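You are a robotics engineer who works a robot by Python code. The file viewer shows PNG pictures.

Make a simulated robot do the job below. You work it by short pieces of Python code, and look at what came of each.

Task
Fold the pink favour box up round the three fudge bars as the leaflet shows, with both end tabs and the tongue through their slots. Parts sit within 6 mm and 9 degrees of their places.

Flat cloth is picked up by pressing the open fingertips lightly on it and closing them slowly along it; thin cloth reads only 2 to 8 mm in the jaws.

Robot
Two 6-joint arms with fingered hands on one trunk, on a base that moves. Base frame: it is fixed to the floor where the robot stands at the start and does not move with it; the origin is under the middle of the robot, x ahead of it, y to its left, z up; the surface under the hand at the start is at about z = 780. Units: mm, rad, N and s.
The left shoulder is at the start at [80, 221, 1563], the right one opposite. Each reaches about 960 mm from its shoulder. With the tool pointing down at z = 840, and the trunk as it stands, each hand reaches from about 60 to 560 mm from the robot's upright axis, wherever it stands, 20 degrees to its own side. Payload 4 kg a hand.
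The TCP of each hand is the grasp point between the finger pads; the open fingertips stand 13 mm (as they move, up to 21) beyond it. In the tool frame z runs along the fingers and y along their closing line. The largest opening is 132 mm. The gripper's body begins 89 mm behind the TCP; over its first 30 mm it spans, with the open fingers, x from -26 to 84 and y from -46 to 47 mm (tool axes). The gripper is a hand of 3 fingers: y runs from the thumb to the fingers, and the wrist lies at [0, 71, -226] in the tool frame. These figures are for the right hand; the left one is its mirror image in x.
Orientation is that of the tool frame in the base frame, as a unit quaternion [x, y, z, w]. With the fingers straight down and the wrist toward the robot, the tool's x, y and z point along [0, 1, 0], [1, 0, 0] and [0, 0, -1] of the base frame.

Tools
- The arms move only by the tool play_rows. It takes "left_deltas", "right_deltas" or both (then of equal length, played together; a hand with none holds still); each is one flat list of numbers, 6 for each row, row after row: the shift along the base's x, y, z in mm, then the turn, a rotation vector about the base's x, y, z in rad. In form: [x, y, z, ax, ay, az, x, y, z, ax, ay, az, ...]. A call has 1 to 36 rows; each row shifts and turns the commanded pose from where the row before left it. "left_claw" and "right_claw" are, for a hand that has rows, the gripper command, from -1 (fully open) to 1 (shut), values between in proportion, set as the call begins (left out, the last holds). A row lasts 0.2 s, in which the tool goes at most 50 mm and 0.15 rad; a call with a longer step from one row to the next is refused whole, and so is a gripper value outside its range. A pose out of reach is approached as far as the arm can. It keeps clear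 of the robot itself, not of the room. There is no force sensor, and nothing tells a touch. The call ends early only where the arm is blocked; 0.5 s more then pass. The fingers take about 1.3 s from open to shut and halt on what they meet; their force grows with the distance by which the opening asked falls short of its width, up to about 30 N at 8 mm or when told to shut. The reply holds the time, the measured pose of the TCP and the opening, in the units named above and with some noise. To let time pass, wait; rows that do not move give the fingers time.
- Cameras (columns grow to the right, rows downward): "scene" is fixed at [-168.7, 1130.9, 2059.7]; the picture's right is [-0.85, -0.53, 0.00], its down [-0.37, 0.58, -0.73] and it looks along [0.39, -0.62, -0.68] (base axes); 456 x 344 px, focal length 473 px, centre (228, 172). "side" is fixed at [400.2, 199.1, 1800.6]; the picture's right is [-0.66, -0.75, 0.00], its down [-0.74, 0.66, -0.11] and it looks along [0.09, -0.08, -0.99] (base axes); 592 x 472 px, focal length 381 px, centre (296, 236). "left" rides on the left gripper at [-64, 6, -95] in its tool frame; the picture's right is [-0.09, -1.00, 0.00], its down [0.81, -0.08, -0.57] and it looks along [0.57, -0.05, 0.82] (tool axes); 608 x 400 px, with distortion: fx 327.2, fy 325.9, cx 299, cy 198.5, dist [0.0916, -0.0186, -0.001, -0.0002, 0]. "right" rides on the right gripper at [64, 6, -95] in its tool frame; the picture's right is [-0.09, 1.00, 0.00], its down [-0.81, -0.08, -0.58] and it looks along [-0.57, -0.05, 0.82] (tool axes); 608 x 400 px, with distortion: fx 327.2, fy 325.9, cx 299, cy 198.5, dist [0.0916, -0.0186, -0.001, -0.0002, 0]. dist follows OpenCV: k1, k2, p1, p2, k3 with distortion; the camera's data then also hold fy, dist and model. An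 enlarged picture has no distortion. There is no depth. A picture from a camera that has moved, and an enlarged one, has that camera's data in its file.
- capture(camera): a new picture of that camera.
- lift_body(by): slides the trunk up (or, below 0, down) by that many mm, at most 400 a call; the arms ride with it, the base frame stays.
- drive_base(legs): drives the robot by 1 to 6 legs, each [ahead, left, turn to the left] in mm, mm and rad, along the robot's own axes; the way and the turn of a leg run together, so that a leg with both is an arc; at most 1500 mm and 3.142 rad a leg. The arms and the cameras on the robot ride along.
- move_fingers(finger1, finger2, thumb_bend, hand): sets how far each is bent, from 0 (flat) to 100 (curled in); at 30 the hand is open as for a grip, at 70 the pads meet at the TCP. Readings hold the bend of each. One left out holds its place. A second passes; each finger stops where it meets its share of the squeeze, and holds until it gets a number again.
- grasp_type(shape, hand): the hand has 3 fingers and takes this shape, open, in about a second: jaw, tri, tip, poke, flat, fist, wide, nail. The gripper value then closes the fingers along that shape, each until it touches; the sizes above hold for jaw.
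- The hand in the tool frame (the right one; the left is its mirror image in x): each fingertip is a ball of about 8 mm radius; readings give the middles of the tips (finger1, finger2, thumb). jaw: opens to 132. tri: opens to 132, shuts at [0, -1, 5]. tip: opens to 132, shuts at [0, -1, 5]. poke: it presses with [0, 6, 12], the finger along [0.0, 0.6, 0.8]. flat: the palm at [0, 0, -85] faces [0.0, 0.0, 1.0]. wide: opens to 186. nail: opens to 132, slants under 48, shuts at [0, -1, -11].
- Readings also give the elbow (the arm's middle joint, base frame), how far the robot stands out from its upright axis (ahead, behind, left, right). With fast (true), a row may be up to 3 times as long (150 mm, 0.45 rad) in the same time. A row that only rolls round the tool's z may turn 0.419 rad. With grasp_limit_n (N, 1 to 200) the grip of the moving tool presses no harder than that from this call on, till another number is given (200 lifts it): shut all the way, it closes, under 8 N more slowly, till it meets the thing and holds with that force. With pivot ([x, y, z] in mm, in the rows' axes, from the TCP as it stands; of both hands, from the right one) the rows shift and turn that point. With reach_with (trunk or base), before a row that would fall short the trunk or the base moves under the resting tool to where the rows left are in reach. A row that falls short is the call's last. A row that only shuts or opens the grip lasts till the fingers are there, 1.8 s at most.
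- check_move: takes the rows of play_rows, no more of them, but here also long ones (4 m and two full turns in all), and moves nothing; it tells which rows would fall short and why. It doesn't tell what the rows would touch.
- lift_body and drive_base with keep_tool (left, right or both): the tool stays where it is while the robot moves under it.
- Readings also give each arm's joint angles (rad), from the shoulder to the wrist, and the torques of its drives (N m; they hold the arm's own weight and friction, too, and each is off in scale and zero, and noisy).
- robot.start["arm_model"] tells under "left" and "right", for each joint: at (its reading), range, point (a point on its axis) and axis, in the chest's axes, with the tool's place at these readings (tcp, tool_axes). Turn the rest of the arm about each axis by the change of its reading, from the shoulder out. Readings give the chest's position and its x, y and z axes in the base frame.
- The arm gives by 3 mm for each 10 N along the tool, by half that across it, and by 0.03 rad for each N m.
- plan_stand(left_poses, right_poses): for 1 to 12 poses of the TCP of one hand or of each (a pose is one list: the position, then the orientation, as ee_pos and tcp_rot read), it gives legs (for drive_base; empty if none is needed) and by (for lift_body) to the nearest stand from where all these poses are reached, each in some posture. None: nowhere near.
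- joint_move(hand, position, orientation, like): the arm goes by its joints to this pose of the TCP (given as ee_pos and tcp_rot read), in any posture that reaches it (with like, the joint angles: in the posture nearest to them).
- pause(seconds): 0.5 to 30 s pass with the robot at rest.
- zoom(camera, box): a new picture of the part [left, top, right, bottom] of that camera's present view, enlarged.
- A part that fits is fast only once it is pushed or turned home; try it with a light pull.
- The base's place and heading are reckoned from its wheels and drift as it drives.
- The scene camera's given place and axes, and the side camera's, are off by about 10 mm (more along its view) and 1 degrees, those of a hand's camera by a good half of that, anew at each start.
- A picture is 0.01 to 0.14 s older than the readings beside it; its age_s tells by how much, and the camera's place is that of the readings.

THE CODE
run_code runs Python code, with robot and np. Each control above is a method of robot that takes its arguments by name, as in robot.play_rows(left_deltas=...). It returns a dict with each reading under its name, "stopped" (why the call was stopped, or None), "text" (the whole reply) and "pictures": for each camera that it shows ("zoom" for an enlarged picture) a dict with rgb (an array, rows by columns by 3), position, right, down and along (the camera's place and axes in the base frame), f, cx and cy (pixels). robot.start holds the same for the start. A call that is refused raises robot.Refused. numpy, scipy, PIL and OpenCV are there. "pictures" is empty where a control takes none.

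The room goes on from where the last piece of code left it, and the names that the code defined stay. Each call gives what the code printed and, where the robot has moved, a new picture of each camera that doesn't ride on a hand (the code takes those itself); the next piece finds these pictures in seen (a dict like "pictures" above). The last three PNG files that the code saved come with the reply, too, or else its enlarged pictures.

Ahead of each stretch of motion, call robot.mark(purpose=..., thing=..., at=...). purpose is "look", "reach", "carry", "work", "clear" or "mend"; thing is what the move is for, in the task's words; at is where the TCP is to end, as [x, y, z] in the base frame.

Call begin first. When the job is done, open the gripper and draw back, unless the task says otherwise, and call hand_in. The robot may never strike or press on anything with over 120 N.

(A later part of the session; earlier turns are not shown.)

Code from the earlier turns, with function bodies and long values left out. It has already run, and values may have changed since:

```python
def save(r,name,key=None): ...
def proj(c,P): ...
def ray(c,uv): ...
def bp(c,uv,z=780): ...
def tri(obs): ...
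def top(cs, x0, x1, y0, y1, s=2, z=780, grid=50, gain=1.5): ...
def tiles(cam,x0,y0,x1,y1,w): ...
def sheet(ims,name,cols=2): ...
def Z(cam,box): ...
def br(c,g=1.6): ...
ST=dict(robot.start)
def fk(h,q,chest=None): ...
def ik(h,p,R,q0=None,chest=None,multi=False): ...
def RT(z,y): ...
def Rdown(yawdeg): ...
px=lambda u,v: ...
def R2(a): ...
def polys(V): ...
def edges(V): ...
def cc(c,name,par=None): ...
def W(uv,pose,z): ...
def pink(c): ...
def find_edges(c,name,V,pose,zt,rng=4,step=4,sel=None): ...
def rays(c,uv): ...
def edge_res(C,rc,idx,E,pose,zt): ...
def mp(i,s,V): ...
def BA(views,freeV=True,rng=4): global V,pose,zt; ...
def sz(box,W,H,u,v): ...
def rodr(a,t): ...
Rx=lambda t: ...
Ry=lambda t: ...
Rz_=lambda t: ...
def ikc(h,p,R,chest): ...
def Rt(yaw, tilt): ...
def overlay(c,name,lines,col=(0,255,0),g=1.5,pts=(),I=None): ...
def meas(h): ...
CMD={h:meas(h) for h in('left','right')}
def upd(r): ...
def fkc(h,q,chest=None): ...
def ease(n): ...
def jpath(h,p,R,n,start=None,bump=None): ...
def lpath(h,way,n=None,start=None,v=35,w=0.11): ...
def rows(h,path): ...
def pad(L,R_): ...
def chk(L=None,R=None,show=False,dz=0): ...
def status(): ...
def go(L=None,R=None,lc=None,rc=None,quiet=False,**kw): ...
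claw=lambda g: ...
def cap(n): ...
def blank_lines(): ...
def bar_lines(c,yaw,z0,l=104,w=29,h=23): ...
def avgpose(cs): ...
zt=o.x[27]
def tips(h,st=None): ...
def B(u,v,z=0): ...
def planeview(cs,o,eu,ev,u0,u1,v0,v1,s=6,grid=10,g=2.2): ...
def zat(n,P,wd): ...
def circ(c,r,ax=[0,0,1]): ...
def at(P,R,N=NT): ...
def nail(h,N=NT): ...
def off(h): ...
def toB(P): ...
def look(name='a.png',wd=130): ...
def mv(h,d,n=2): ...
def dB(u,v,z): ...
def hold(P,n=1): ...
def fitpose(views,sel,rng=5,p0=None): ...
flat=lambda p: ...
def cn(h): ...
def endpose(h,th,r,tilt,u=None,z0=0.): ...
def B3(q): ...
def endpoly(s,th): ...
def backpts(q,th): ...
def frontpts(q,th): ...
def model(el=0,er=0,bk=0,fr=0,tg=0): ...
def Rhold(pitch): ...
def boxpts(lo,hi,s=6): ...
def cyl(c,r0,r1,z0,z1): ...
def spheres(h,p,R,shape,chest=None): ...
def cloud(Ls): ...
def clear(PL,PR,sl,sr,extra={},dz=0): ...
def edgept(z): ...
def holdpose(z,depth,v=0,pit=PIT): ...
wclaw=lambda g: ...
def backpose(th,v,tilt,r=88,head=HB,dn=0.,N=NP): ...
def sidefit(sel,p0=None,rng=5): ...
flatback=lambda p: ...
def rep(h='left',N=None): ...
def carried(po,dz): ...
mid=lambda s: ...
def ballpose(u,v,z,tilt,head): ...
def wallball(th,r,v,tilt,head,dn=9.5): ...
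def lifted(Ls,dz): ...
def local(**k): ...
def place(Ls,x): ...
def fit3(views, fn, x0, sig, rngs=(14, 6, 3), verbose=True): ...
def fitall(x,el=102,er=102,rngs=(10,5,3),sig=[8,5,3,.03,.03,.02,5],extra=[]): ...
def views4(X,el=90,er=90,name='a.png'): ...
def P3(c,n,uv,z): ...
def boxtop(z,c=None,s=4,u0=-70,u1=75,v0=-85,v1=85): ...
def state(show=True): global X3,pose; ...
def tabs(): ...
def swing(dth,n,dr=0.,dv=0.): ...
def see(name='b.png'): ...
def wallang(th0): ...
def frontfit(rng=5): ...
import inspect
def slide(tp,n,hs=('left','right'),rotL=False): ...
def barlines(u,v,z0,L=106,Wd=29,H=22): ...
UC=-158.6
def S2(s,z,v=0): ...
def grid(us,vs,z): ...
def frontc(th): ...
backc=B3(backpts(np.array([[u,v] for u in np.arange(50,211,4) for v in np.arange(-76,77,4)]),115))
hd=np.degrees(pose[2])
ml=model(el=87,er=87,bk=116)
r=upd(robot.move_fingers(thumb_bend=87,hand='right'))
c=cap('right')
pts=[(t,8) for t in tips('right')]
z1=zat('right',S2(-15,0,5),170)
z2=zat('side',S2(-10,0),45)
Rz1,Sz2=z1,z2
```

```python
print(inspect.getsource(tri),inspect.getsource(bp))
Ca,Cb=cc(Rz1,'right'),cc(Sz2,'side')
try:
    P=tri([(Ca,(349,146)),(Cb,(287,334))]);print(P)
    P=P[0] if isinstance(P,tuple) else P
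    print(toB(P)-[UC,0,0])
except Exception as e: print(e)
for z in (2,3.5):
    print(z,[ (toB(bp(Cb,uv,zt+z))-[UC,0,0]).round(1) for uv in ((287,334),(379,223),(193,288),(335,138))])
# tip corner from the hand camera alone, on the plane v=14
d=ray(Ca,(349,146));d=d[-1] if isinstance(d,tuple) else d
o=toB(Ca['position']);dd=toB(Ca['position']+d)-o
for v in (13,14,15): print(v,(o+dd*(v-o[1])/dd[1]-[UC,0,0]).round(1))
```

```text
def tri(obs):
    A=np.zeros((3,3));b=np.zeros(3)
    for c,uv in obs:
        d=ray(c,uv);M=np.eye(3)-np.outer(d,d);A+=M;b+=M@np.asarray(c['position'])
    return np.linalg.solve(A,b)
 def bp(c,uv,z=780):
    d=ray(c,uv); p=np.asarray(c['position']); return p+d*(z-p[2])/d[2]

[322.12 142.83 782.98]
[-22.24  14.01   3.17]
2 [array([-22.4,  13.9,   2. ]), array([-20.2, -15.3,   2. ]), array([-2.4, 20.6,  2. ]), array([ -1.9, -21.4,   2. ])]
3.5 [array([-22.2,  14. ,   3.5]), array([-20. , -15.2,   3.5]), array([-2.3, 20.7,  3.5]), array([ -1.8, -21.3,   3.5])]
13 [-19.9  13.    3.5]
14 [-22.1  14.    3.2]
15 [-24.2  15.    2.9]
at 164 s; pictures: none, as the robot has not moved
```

```python
NFm=np.array([0,36,4.65]);NTh=np.array([0,14.4,-10.7])
PR=mv('right',dB(35,-0.7,0),5)
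robot.mark(purpose='reach',thing='tongue of the favour box',at=[float(x) for x in PR[-1][0]])
go(R=PR)
def tg_(): print(ST['right_bend'],ST['right_fingertips'],[(toB(t)-[UC,0,0]).round(1) for t in tips('right')])
tg_()
def tsee(th=0,fr=0,name='a.png'):
    c=cap('right');pts=[(t,8) for t in tips('right')];m=model(el=87,er=87,bk=116,fr=fr,tg=th)[-2:]
    z1=zat('right',S2(-3,0,8),190);z2=zat('side',S2(0,0),50)
    sheet([overlay(c,'right',m,g=2,pts=pts),overlay(z1,'right',m,g=2.5,pts=pts),br(z1,2.5),overlay(z2,'side',m,g=2,pts=pts)],name);return z1,z2
tsee();
```

```text
left [509.6 177.2 916.5] err [-0.09  2.32 -1.91] [0.27 0.08 0.17] gap 38.4 q [ 0.3   0.16  0.    1.75  0.45 -1.97 -1.62]
right [342.9 130.4 759.6] err [-1.23  0.71 -1.51] [-0.16  0.17 -0.07] gap 14.1 q [-1.45 -0.03  0.    1.26 -0.89 -1.21  1.71]
t 165.0 chest [1.8, 1.0, 1363.7] stopped None
[53.0, 53.0, 87.0] [[12.1, 36.0, 4.5], [-12.1, 35.9, 4.8], [-0.5, 13.7, -10.6]] [array([ 3.5, 12.3, 15.6]), array([  3.7, -11.9,  15.5]), array([-12.5,  -0.4,  -6.1])]
at 165 s; pictures: scene, side, a.png
```

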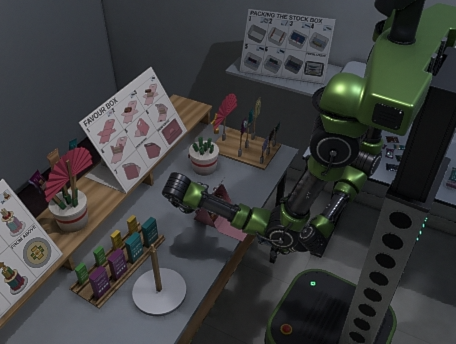

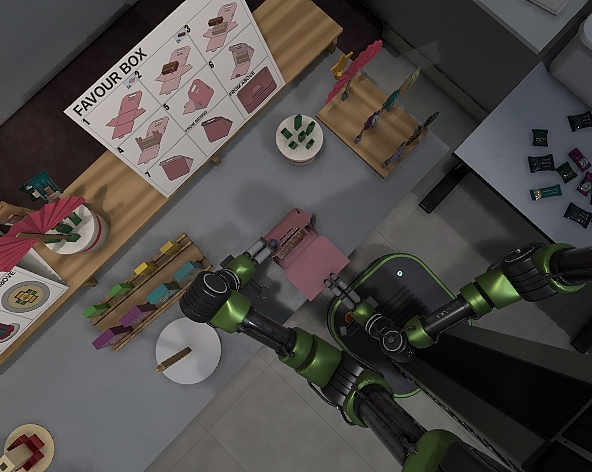

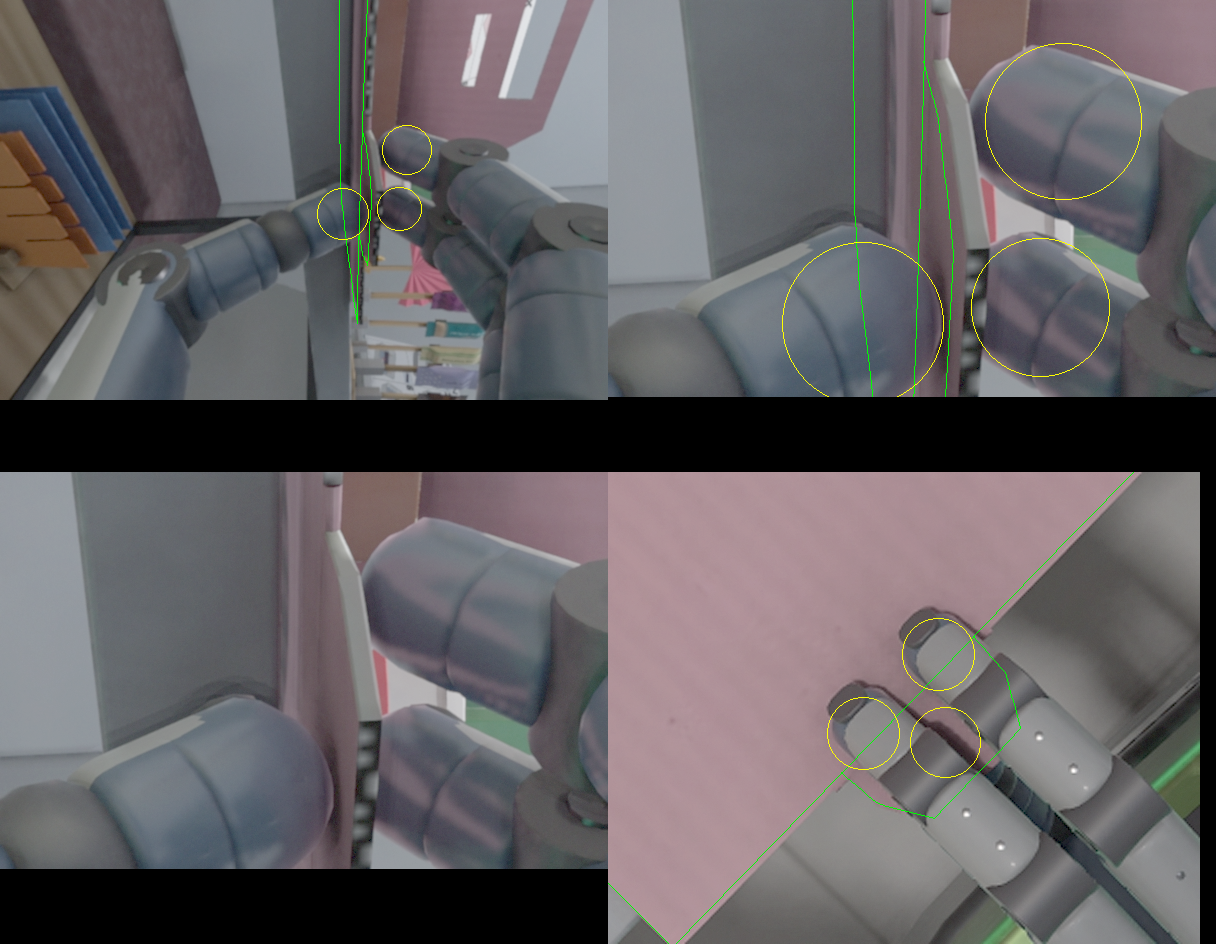

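```python
b=toB(CMD['right'][0]+CMD['right'][1]@NFm)-[UC,0,0];print(b)
PR=[]
for s in ease(14):
    t=88-66*s;zc=b[2]+(13.5-b[2])*min(1,s/0.2)
    PR.append(at(S2(b[0]+(14.5-b[0])*s,zc,b[1]),Rt(hd,t),NFm))
clear(None,PR,'ptr','bend',dict(bk=backc))
robot.mark(purpose='work',thing='tongue of the favour box',at=[float(x) for x in PR[-1][0]])
go(R=hold(PR,1));tg_()
X=wallang(116)
tsee(85);
```

```text
[ 4.65 -0.7  17.12]
{'l-bk': (-2, 0, 'thumb'), 'r-table': (-66, 0, 'thumb'), 'hands': (18, 7, 'arm/arm')}
  left min [  0.29   0.18   0.     1.73   0.45  -1.97  -1.62 522.39] max [  0.29   0.18   0.     1.73   0.45  -1.97  -1.62 522.39]
  right min [ -1.43  -0.08   0.     1.3   -0.85  -1.94   0.99 529.99] max [ -0.99   0.1    0.     1.7    0.27  -1.21   1.65 616.54]
left [509.6 177.3 916.5] err [-0.09  2.42 -1.91] [0.27 0.08 0.17] gap 38.4 q [ 0.3   0.16  0.    1.75  0.45 -1.97 -1.62]
right [323.8 127.5 781.9] err [-1.01 -0.78 -2.23] [0.08 0.05 0.03] gap 14.2 q [-1.    0.08  0.    1.67  0.27 -1.93  1.  ]
t 168.5 chest [2.1, 1.1, 1363.7] stopped None
[53.0, 53.0, 91.0] [[12.1, 36.0, 4.5], [-12.4, 36.6, 5.2], [0.0, 18.7, -14.7]] [array([13.4, 10.7, 11.4]), array([ 14.2, -13.8,  10.9]), array([-9.8, -1.4, 22.7])]
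n 251 med 0.32
[505.47 142.04] 4.37 116.97
at 170 s; pictures: scene, side, a.png
```

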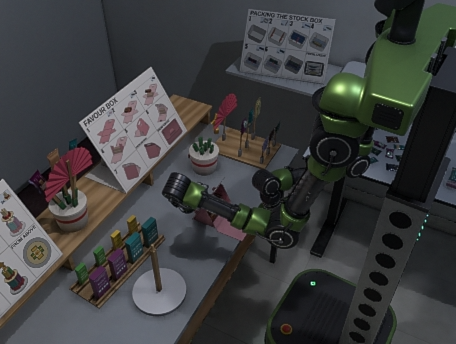

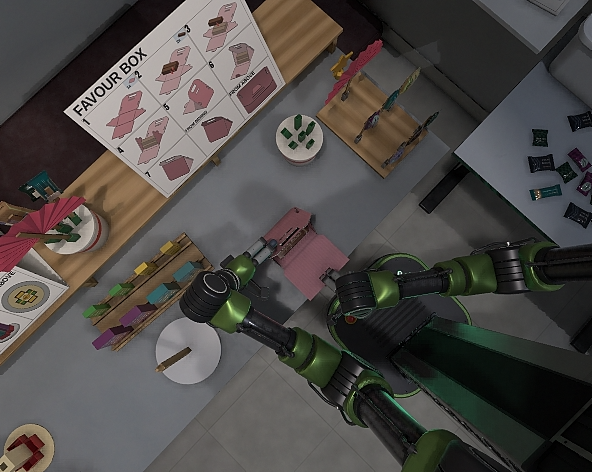

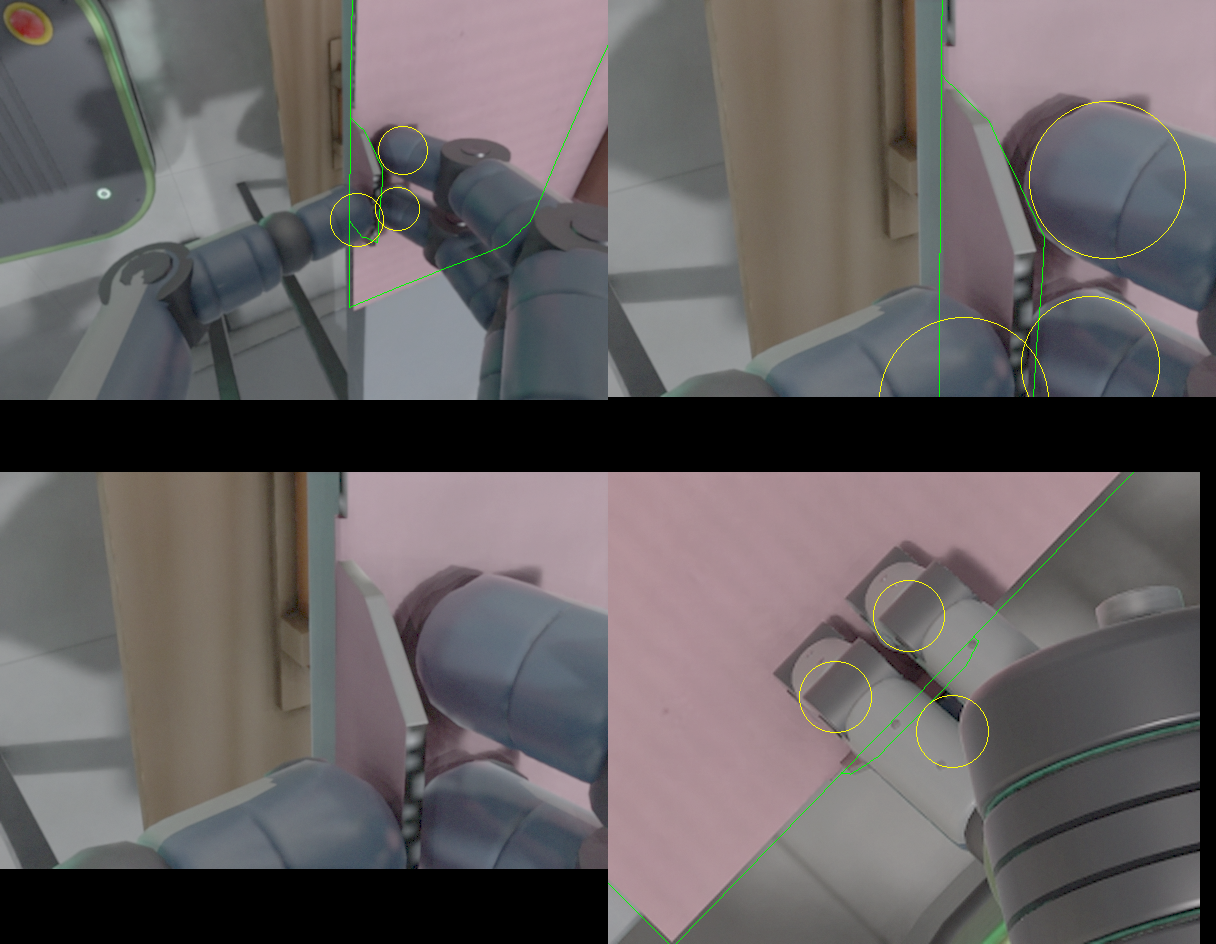

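```python
r=robot.capture(camera='right');print([k for k in r]);upd(r);tg_();status()
def onv(C,uv,v):
    d=ray(C,uv);o=toB(C['position']);dd=toB(C['position']+d)-o;return o+dd*(v-o[1])/dd[1]-[UC,0,0]
z1=zat('right',S2(-3,0,8),190);Ca=cc(z1,'right')
for nm,uv,v in(('base out',(337,91),21.2),('mid',(375.5,124.5),20.7),('tip',(417.5,252.5),14),('wall edge',(343,44),28)): print(nm,onv(Ca,uv,v).round(1))
pf=frontfit(4)
tsee(80);
```

```text
['stopped', 'text', 'taken', 'pictures']
[53.0, 53.0, 91.0] [[12.1, 36.0, 4.5], [-12.4, 36.6, 5.2], [0.0, 18.7, -14.7]] [array([13.4, 10.7, 11.4]), array([ 14.2, -13.8,  10.9]), array([-9.8, -1.4, 22.7])]
left [509.6 177.3 916.5] err [-0.09  2.42 -1.91] [0.27 0.08 0.17] gap 38.4 q [ 0.3   0.16  0.    1.75  0.45 -1.97 -1.62]
right [323.8 127.5 781.9] err [-1.01 -0.78 -2.23] [0.08 0.05 0.03] gap 14.2 q [-1.    0.08  0.    1.67  0.27 -1.93  1.  ]
t 168.5 chest [2.1, 1.1, 1363.7] stopped None
base out [-1.4 21.2  3.8]
mid [-1.8 20.7 11.6]
tip [-4.7 14.  23.7]
wall edge [-3.7 28.   8.9]
fit [505.14 142.86] 4.85 n 90 rms 0.48
at 170 s; pictures: a.png
```

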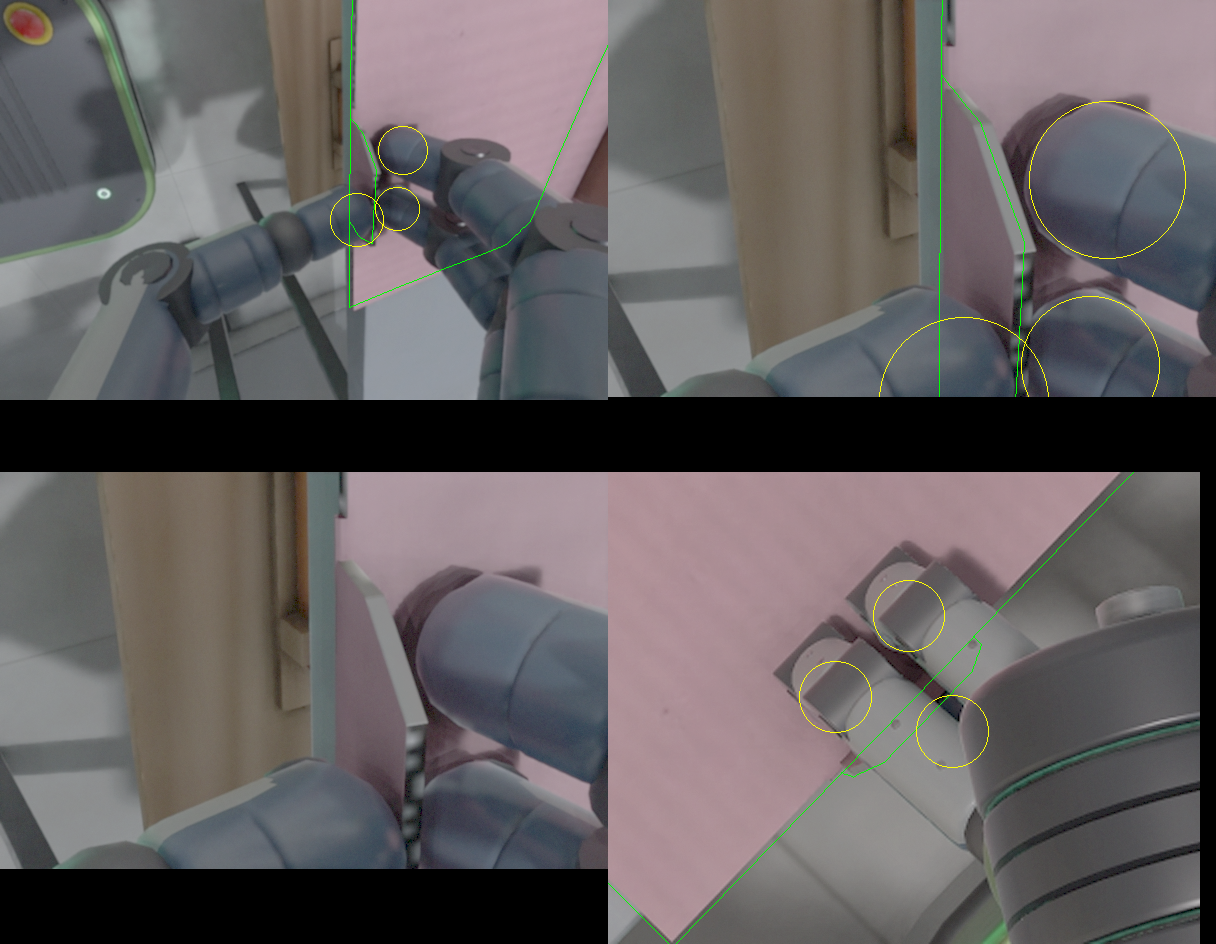

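```python
p,R=CMD['right']
PR=lpath('right',[(p+dB(3,0.8,2.0),R),(p+dB(14.2,1.2,2.5),R)],n=6)
robot.mark(purpose='work',thing='tongue of the favour box',at=[float(x) for x in PR[-1][0]])
go(R=hold(PR,2));tg_()
pf=frontfit(4)
z1,z2=tsee(120)
```

```text
left [509.3 177.6 916.9] err [-0.39  2.72 -1.51] [0.27 0.02 0.07] gap 38.4 q [ 0.3   0.16  0.    1.75  0.45 -1.97 -1.62]
right [337.3 130.  785.9] err [-1.59 -0.51 -0.73] [0.08 0.05 0.03] gap 14.5 q [-0.97  0.11  0.    1.65  0.26 -1.94  0.97]
t 171.5 chest [2.1, 1.2, 1363.7] stopped None
[53.0, 53.0, 88.0] [[12.1, 36.0, 4.5], [-11.9, 36.1, 4.7], [0.1, 14.9, -11.6]] [array([27. , 12.2, 15.4]), array([ 27.2, -11.8,  15.2]), array([ 1.4,  0.2, 22.4])]
fit [506.32 143.09] 4.86 n 95 rms 0.44
at 172 s; pictures: scene, side, a.png
```

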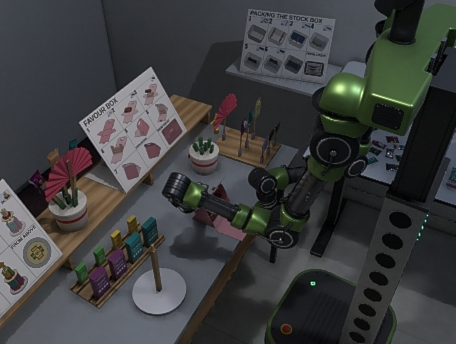

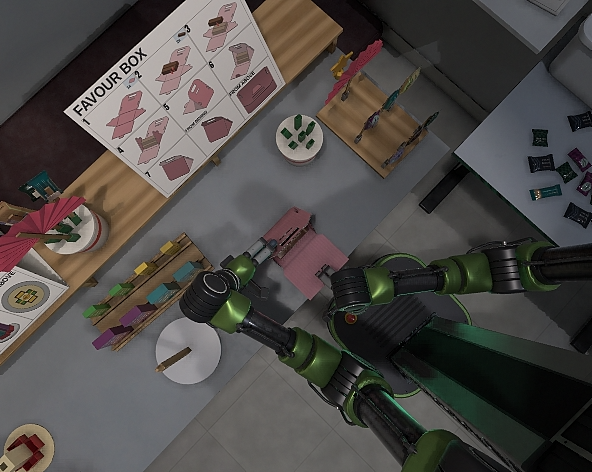

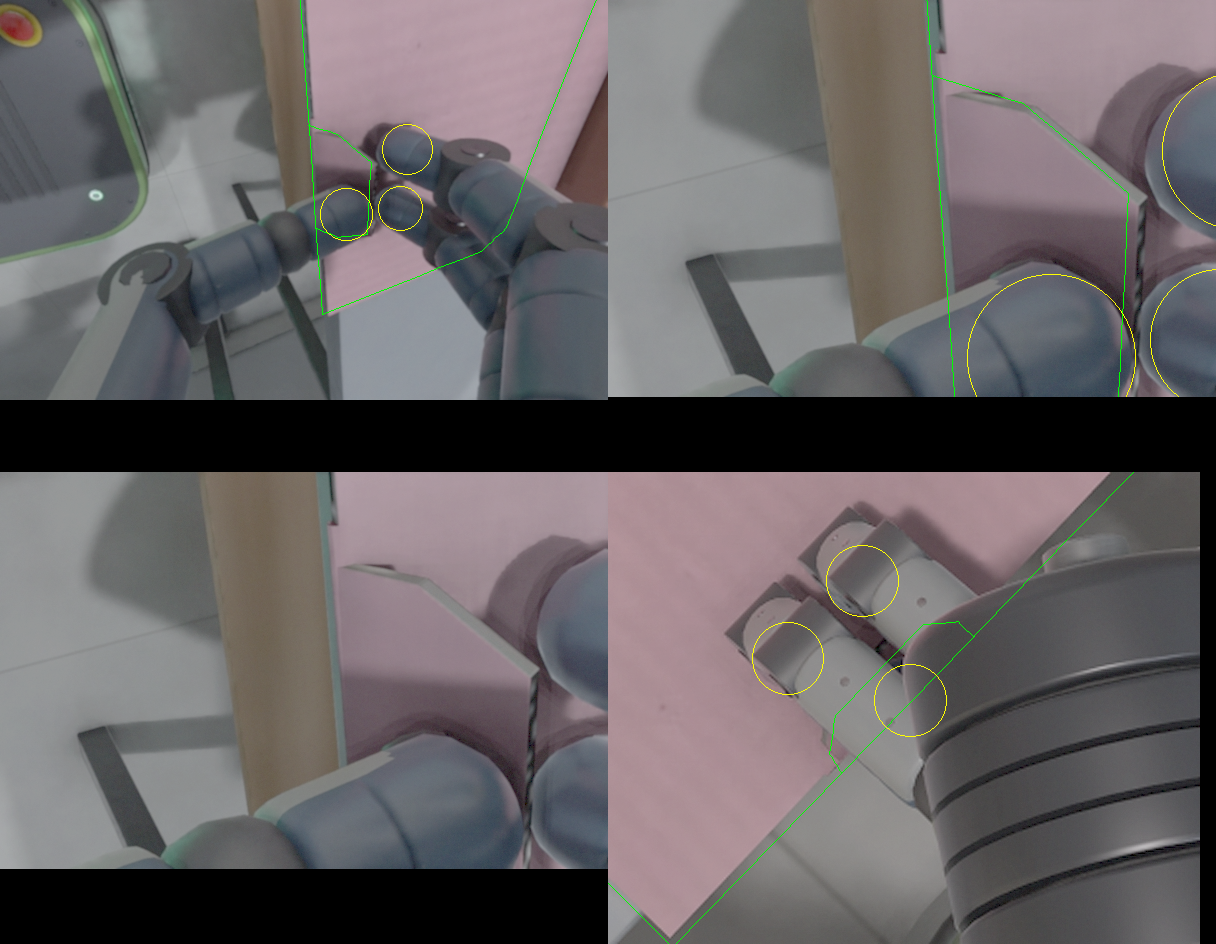

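```python
Ca=cc(z1,'right')
o={nm:onv(Ca,uv,v) for nm,uv,v in(('base out',(339,96),21.2),('mid',(422,108),20.7),('tip',(534,202),14))}
for k,v in o.items(): print(k,v.round(1))
ang=lambda a,b:np.degrees(np.arctan2(b[2]-a[2],-(b[0]-a[0])))
print(ang(o['mid'],o['tip']),ang(o['base out']+[0.85,0,-0.5],o['tip']))
```

```text
base out [-0.6 21.2  5.4]
mid [ 5.4 20.7 11.1]
tip [11.2 14.  21.5]
119.57661982876343 123.45885847623244
at 172 s; pictures: none, as the robot has not moved
```

```python
p,R=CMD['right'];p1=p+dB(2.0,0,-1.2);PUSH1=p1.copy()
PR=hold(lpath('right',[(p1,R)],n=2),1)+lpath('right',[(p+dB(-13,0,0),R)],n=4,start=(p1,R))
robot.mark(purpose='work',thing='tongue of the favour box',at=[float(x) for x in PR[-1][0]])
go(R=hold(PR,1));tg_()
z1,z2=tsee(93)
```

```text
left [509.1 177.5 916.9] err [-0.59  2.62 -1.51] [ 0.26  0.15 -0.15] gap 38.4 q [ 0.3   0.16  0.    1.75  0.45 -1.97 -1.62]
right [324.1 128.9 784.9] err [-1.82 -0.66 -1.73] [0.08 0.05 0.03] gap 14.2 q [-1.    0.09  0.    1.67  0.27 -1.94  1.  ]
t 173.4 chest [2.3, 1.2, 1363.7] stopped None
[53.0, 53.0, 89.0] [[12.1, 36.0, 4.5], [-11.9, 36.1, 4.7], [-0.4, 15.5, -11.8]] [array([13.8, 12.1, 14.4]), array([ 14. , -11.9,  14.2]), array([-11.3,  -0.4,  21.8])]
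at 173 s; pictures: scene, side, a.png
```

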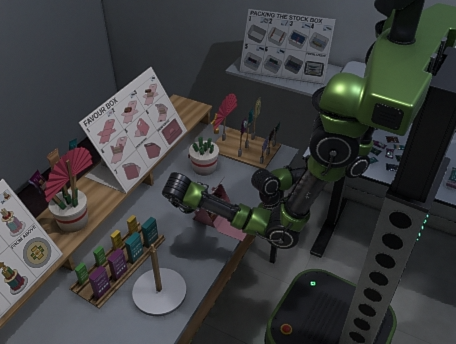

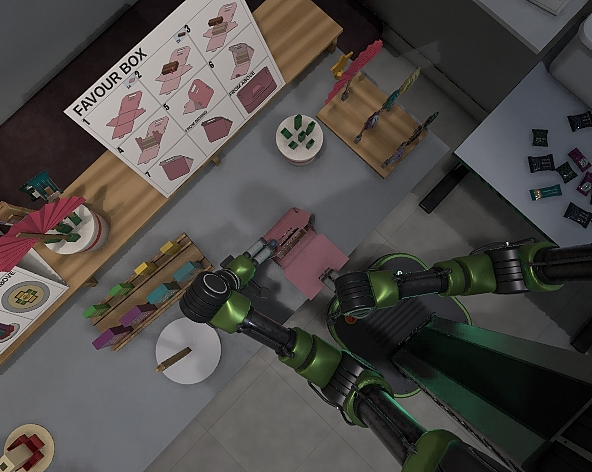

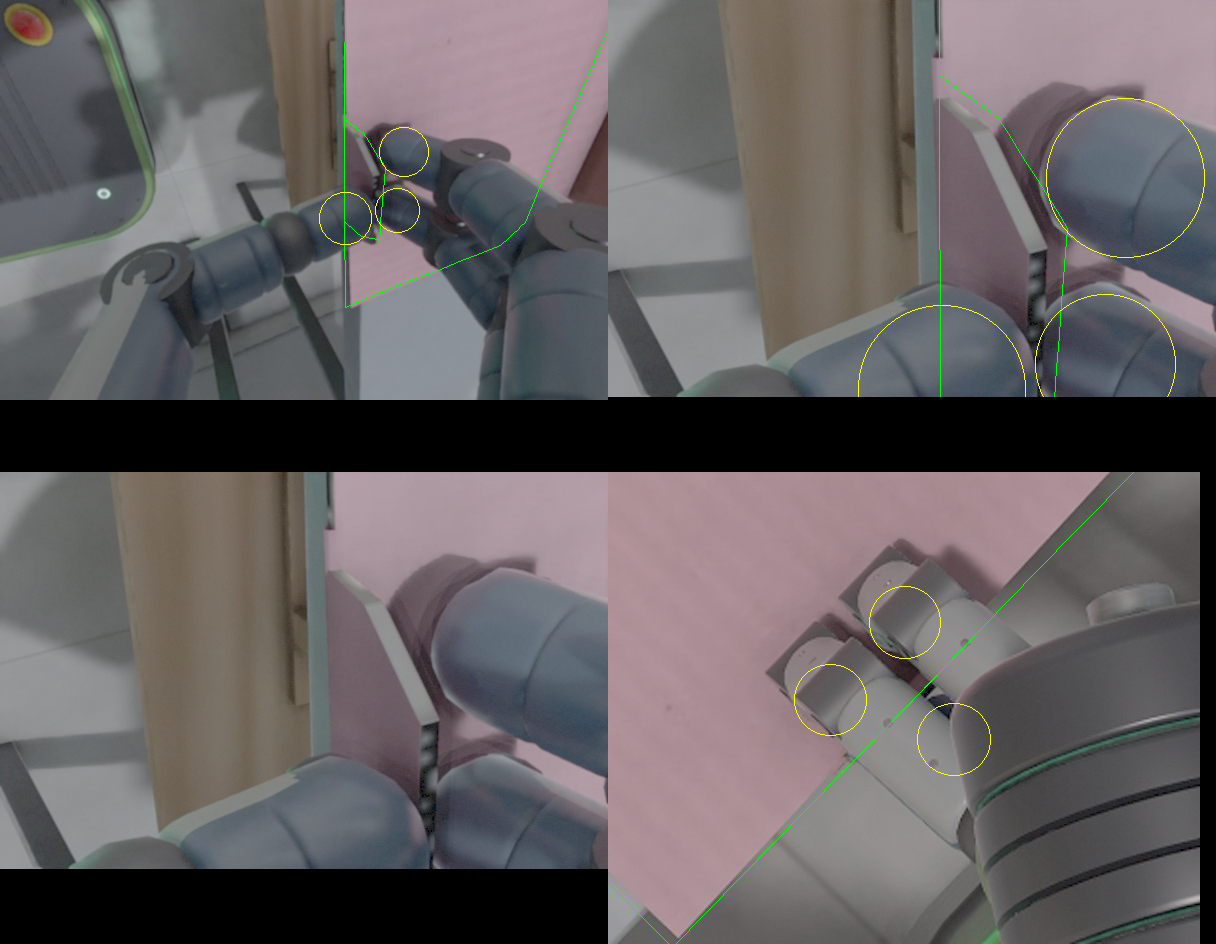

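```python
Ca=cc(z1,'right')
o={nm:onv(Ca,uv,v) for nm,uv,v in(('base out',(329,99),21.2),('mid',(376,133),20.7),('tip',(430,251),14))}
for k,v in o.items(): print(k,v.round(1))
print(ang(o['mid'],o['tip']),ang(o['base out']+[1,0,0],o['tip']))
pf=frontfit(4);X=wallang(116.5)
zz=zat('right',S2(-2,19,4),90)
sheet([br(zz,3),br(cap('left'),2)],'a.png')
```

```text
base out [-2.7 21.2  5.2]
mid [-2.3 20.7 13.4]
tip [-3.2 14.  24.5]
85.17615390807678 85.58324114764487
fit [505.66 143.38] 5.38 n 90 rms 0.61
n 234 med 0.25
[506.25 143.05] 5.27 117.0
at 173 s; pictures: a.png
```

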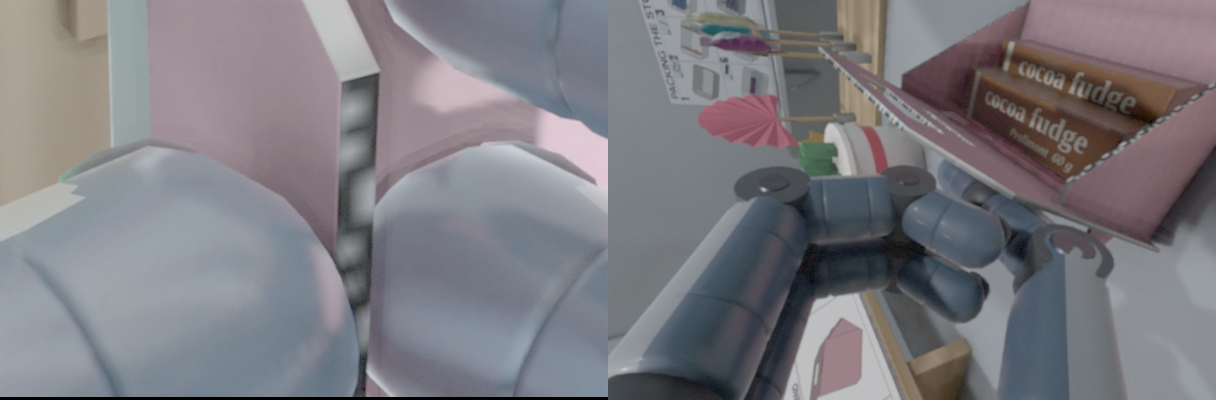

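```python
PR=mv('right',dB(-4.5,0,2),2)
robot.mark(purpose='work',thing='tongue of the favour box',at=[float(x) for x in PR[-1][0]])
go(R=hold(PR,1));tg_()
z1,z2=tsee(80)
```

```text
left [509.1 177.5 916.9] err [-0.59  2.62 -1.51] [ 0.26  0.15 -0.15] gap 38.4 q [ 0.3   0.16  0.    1.75  0.45 -1.97 -1.62]
right [321.3 128.6 787. ] err [-0.13 -0.63 -1.63] [0.08 0.05 0.03] gap 14.2 q [-1.01  0.08  0.    1.69  0.27 -1.94  1.01]
t 174.2 chest [2.2, 1.1, 1363.7] stopped None
[53.0, 53.0, 89.0] [[12.1, 36.0, 4.5], [-11.9, 36.1, 4.7], [-0.4, 15.5, -11.8]] [array([11. , 12. , 16.5]), array([ 11.1, -12. ,  16.3]), array([-14.1,  -0.5,  23.9])]
at 174 s; pictures: scene, side, a.png
```

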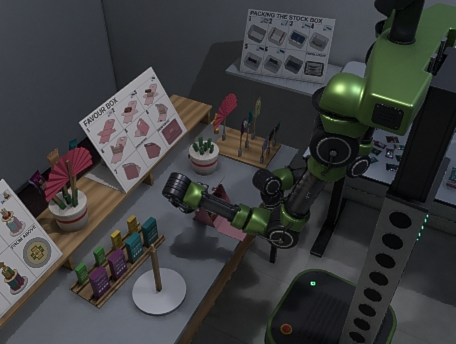

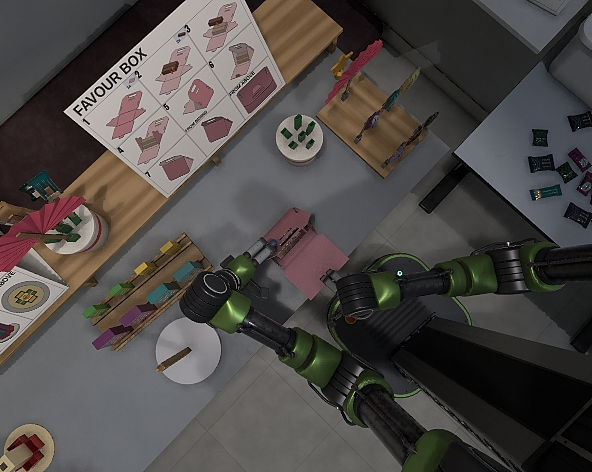

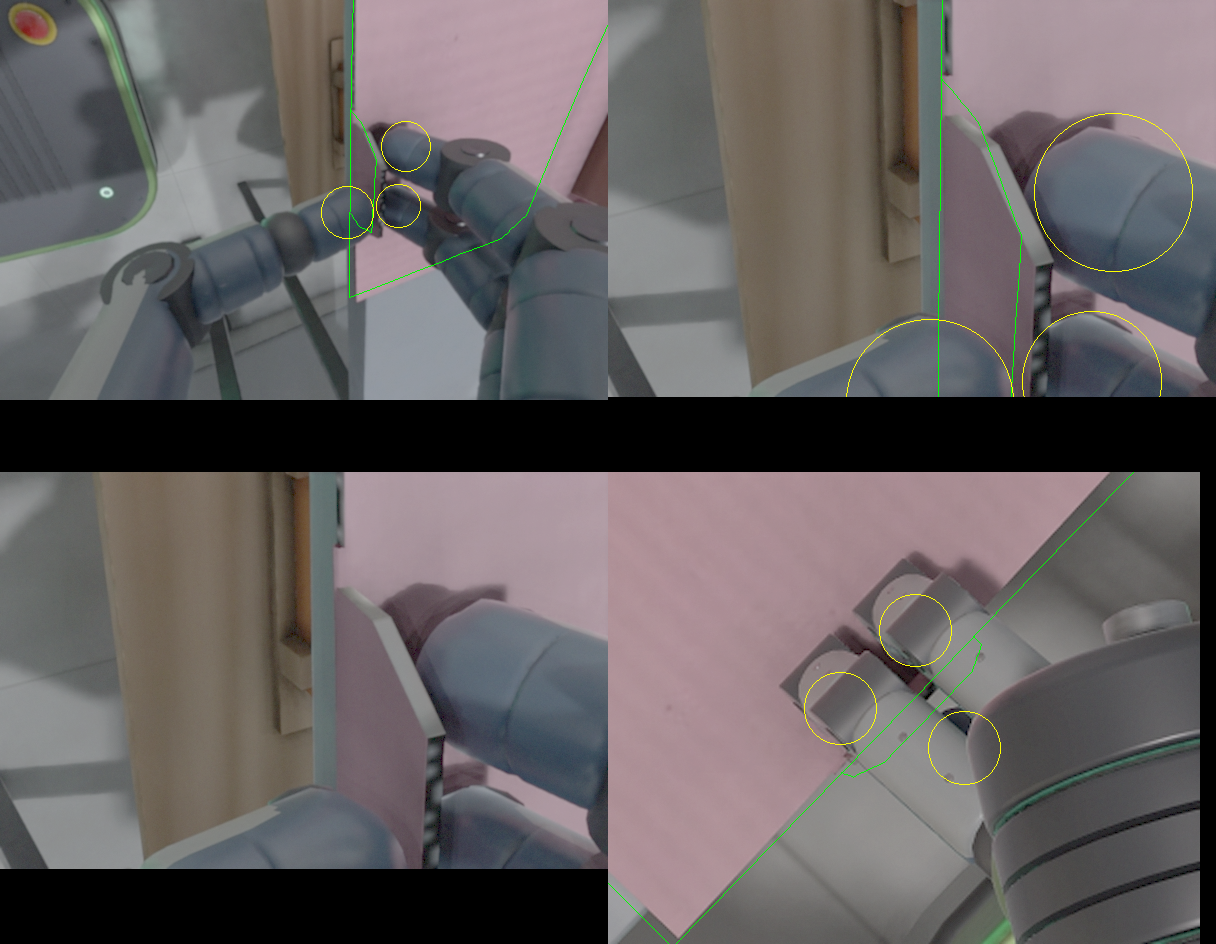

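```python
pose=np.array([505.9,143.2,np.radians(5.3)]);hd=5.3
Ca=cc(z1,'right')
o={nm:onv(Ca,uv,v) for nm,uv,v in(('base out',(335,116),21.2),('mid',(386,145),20.7),('tip',(436,266),14))}
for k,v in o.items(): print(k,v.round(1))
print(ang(o['mid'],o['tip']),ang(o['base out']+[1,0,0],o['tip']))
tg_()
z1,z2=tsee(85,1)
```

```text
base out [-4.  21.2  4.4]
mid [-2.9 20.7 12.4]
tip [-5.1 14.  24.8]
79.74869615655953 84.0324364712662
[53.0, 53.0, 89.0] [[12.1, 36.0, 4.5], [-11.9, 36.1, 4.7], [-0.4, 15.5, -11.8]] [array([ 8.7, 13.9, 16.5]), array([  8.5, -10.1,  16.3]), array([-16.6,   1.9,  23.9])]
at 174 s; pictures: a.png
```

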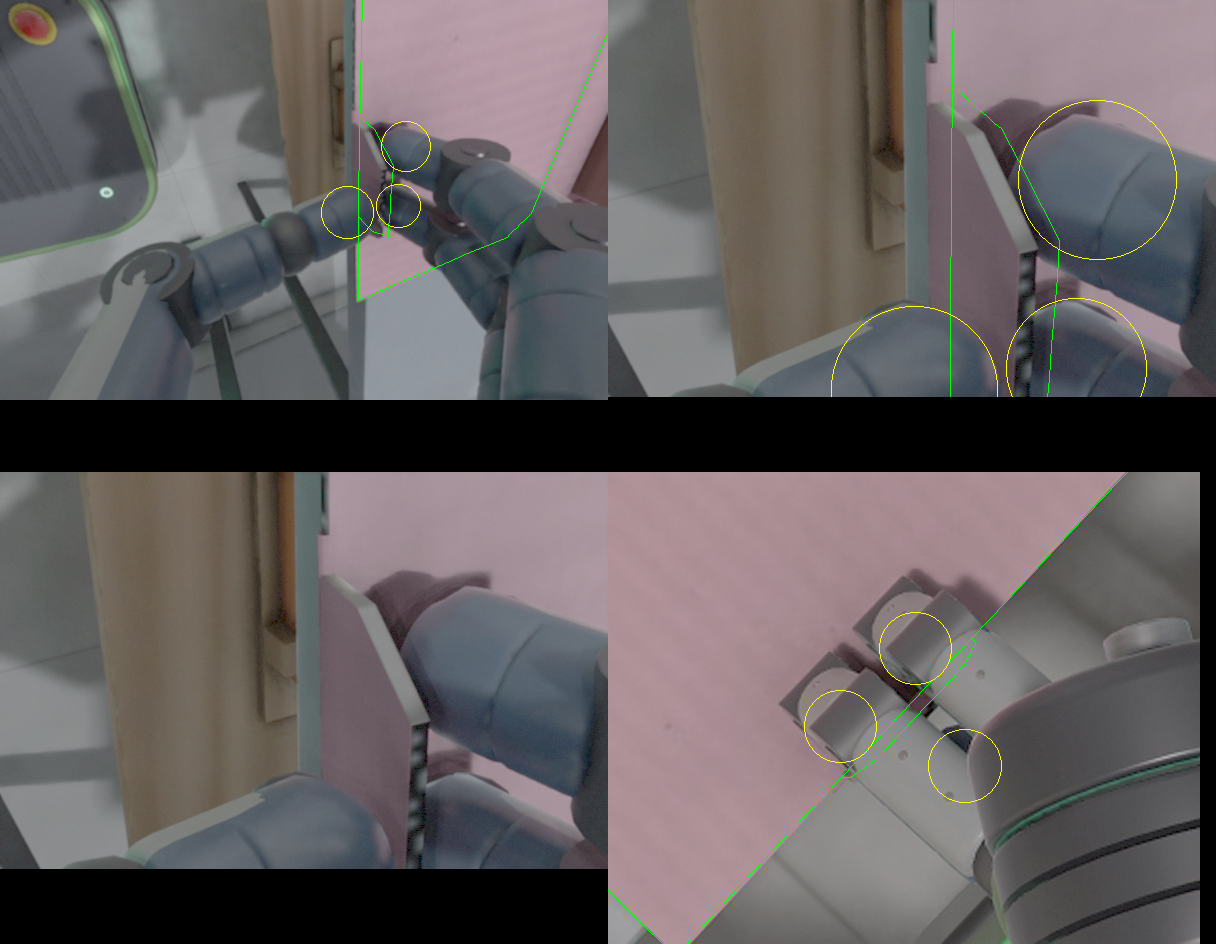

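```python
p,R=CMD['right']
PR=lpath('right',[(p+dB(13,-1,-1.8),R),(p+dB(21,-1.5,-3.6),R)],n=7)
robot.mark(purpose='work',thing='tongue of the favour box',at=[float(x) for x in PR[-1][0]])
go(R=hold(PR,2));tg_()
z1,z2=tsee(135,1)
```

```text
left [509.2 177.5 916.9] err [-0.49  2.62 -1.51] [ 0.17  0.05 -0.09] gap 38.4 q [ 0.3   0.16  0.    1.75  0.45 -1.97 -1.62]
right [340.1 129.9 782.5] err [-2.38  0.22 -2.53] [0.08 0.05 0.03] gap 14.3 q [-0.97  0.11  0.    1.64  0.26 -1.94  0.96]
t 176.0 chest [2.0, 1.1, 1363.7] stopped None
[53.0, 53.0, 88.0] [[12.1, 36.0, 4.5], [-11.9, 36.1, 4.7], [-0.4, 15.5, -11.8]] [array([27.6, 13.5, 12. ]), array([ 27.3, -10.5,  11.8]), array([ 2.2,  1.5, 19.4])]
at 176 s; pictures: scene, side, a.png
```

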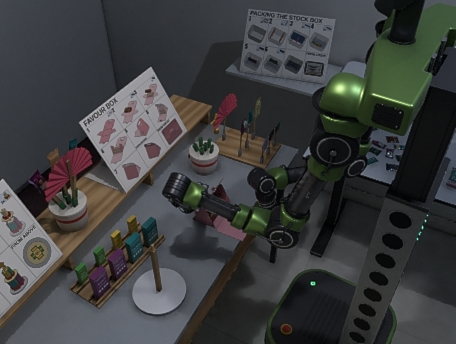

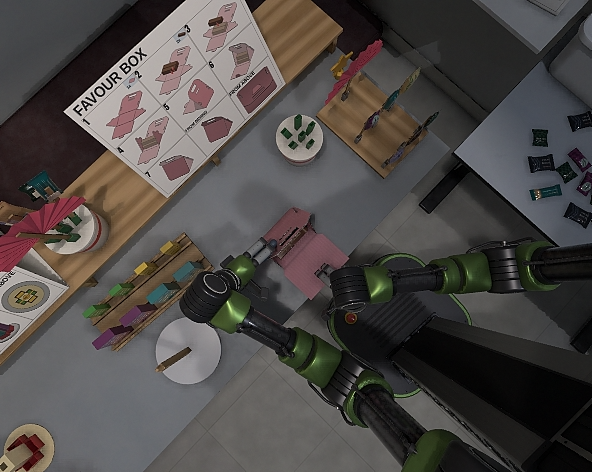

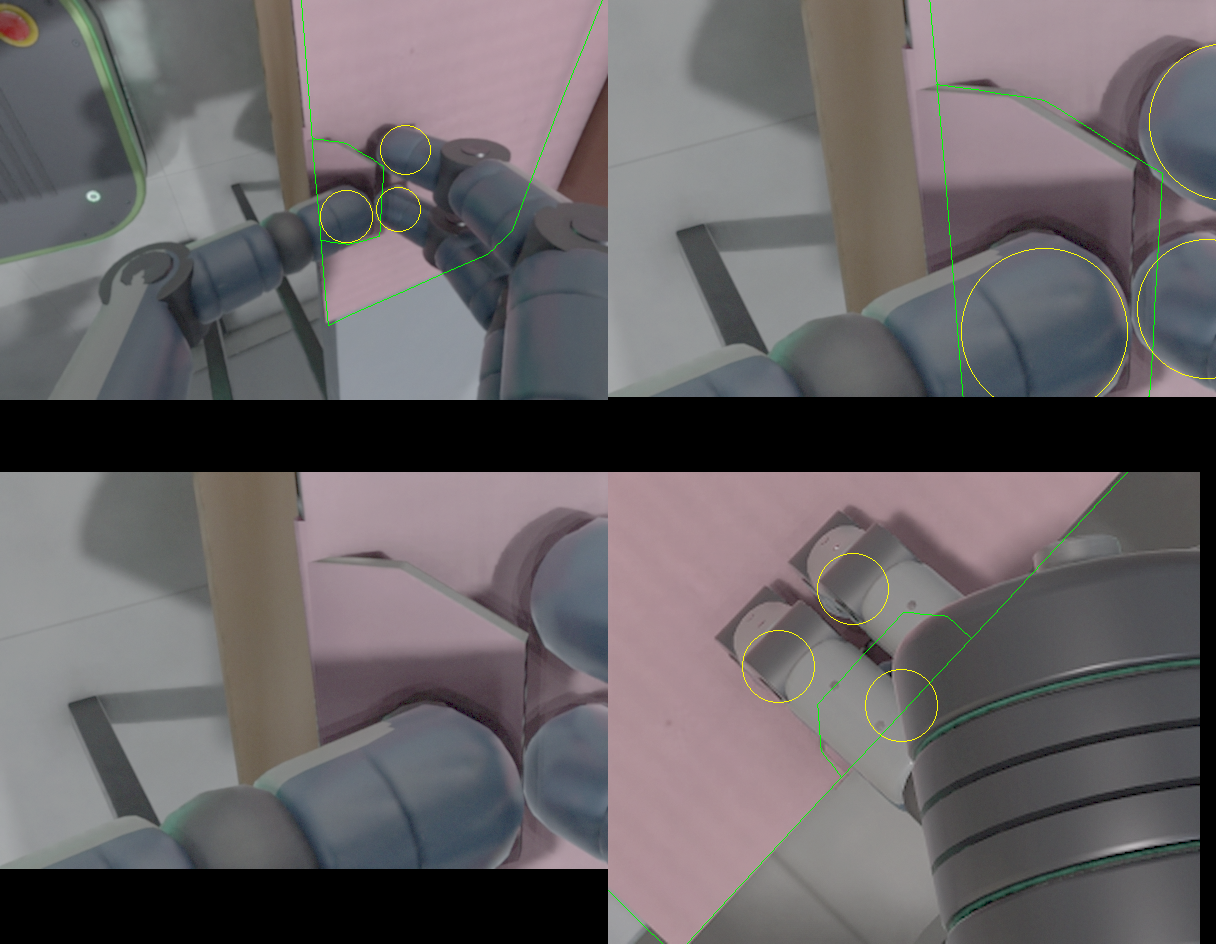

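```python
Ca=cc(z1,'right')
o={nm:onv(Ca,uv,v) for nm,uv,v in(('base out',(313,90),21.2),('mid',(406,94),20.7),('tip',(526,166),14),('shoulder',(297,49),28))}
for k,v in o.items(): print(k,v.round(1))
print(ang(o['mid'],o['tip']),ang(o['base out']+[0.7,0,-0.7],o['tip']))
zz=zat('right',S2(2,22,3),80);c2=zat('left',B(0,0,98),200)
sheet([br(zz,2.5),br(c2,2)],'a.png')
```

```text
base out [-1.6 21.2  2.3]
mid [ 5.9 20.7  7.2]
tip [14.4 14.  15.1]
shoulder [-4.7 28.   7.2]
137.29276703229743 138.75159011258648
at 176 s; pictures: a.png
```

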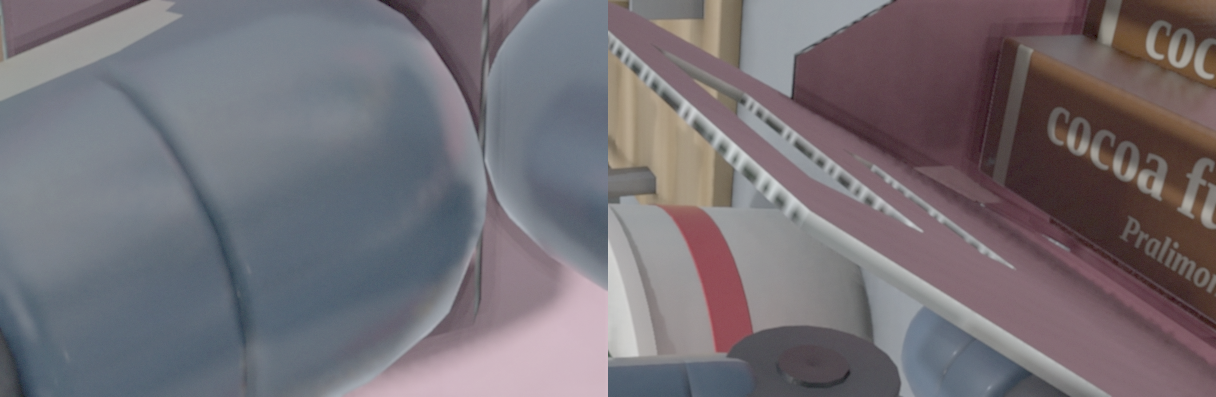

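```python
p,R=CMD['right']
PR=lpath('right',[(p+dB(-12,0,4),R),(p+dB(-15.5,0,20),R)],n=6)
robot.mark(purpose='clear',thing='tongue of the favour box',at=[float(x) for x in PR[-1][0]])
go(R=PR);tg_()
z1,z2=tsee(95,1)
```

```text
left [509.2 177.5 916.9] err [-0.49  2.62 -1.51] [0.17 0.08 0.17] gap 38.4 q [ 0.3   0.16  0.    1.75  0.45 -1.97 -1.62]
right [325.6 129.5 802.9] err [-1.45  1.25 -2.13] [0.08 0.05 0.03] gap 14.2 q [-0.99  0.09  0.    1.72  0.27 -1.99  1.01]
t 177.6 chest [2.3, 1.2, 1363.7] stopped None
[53.0, 53.0, 89.0] [[12.1, 36.0, 4.5], [-11.9, 36.1, 4.7], [-0.4, 15.5, -11.8]] [array([13.1, 14.4, 32.4]), array([12.8, -9.6, 32.2]), array([-12.2,   2.4,  39.8])]
at 178 s; pictures: scene, side, a.png
```

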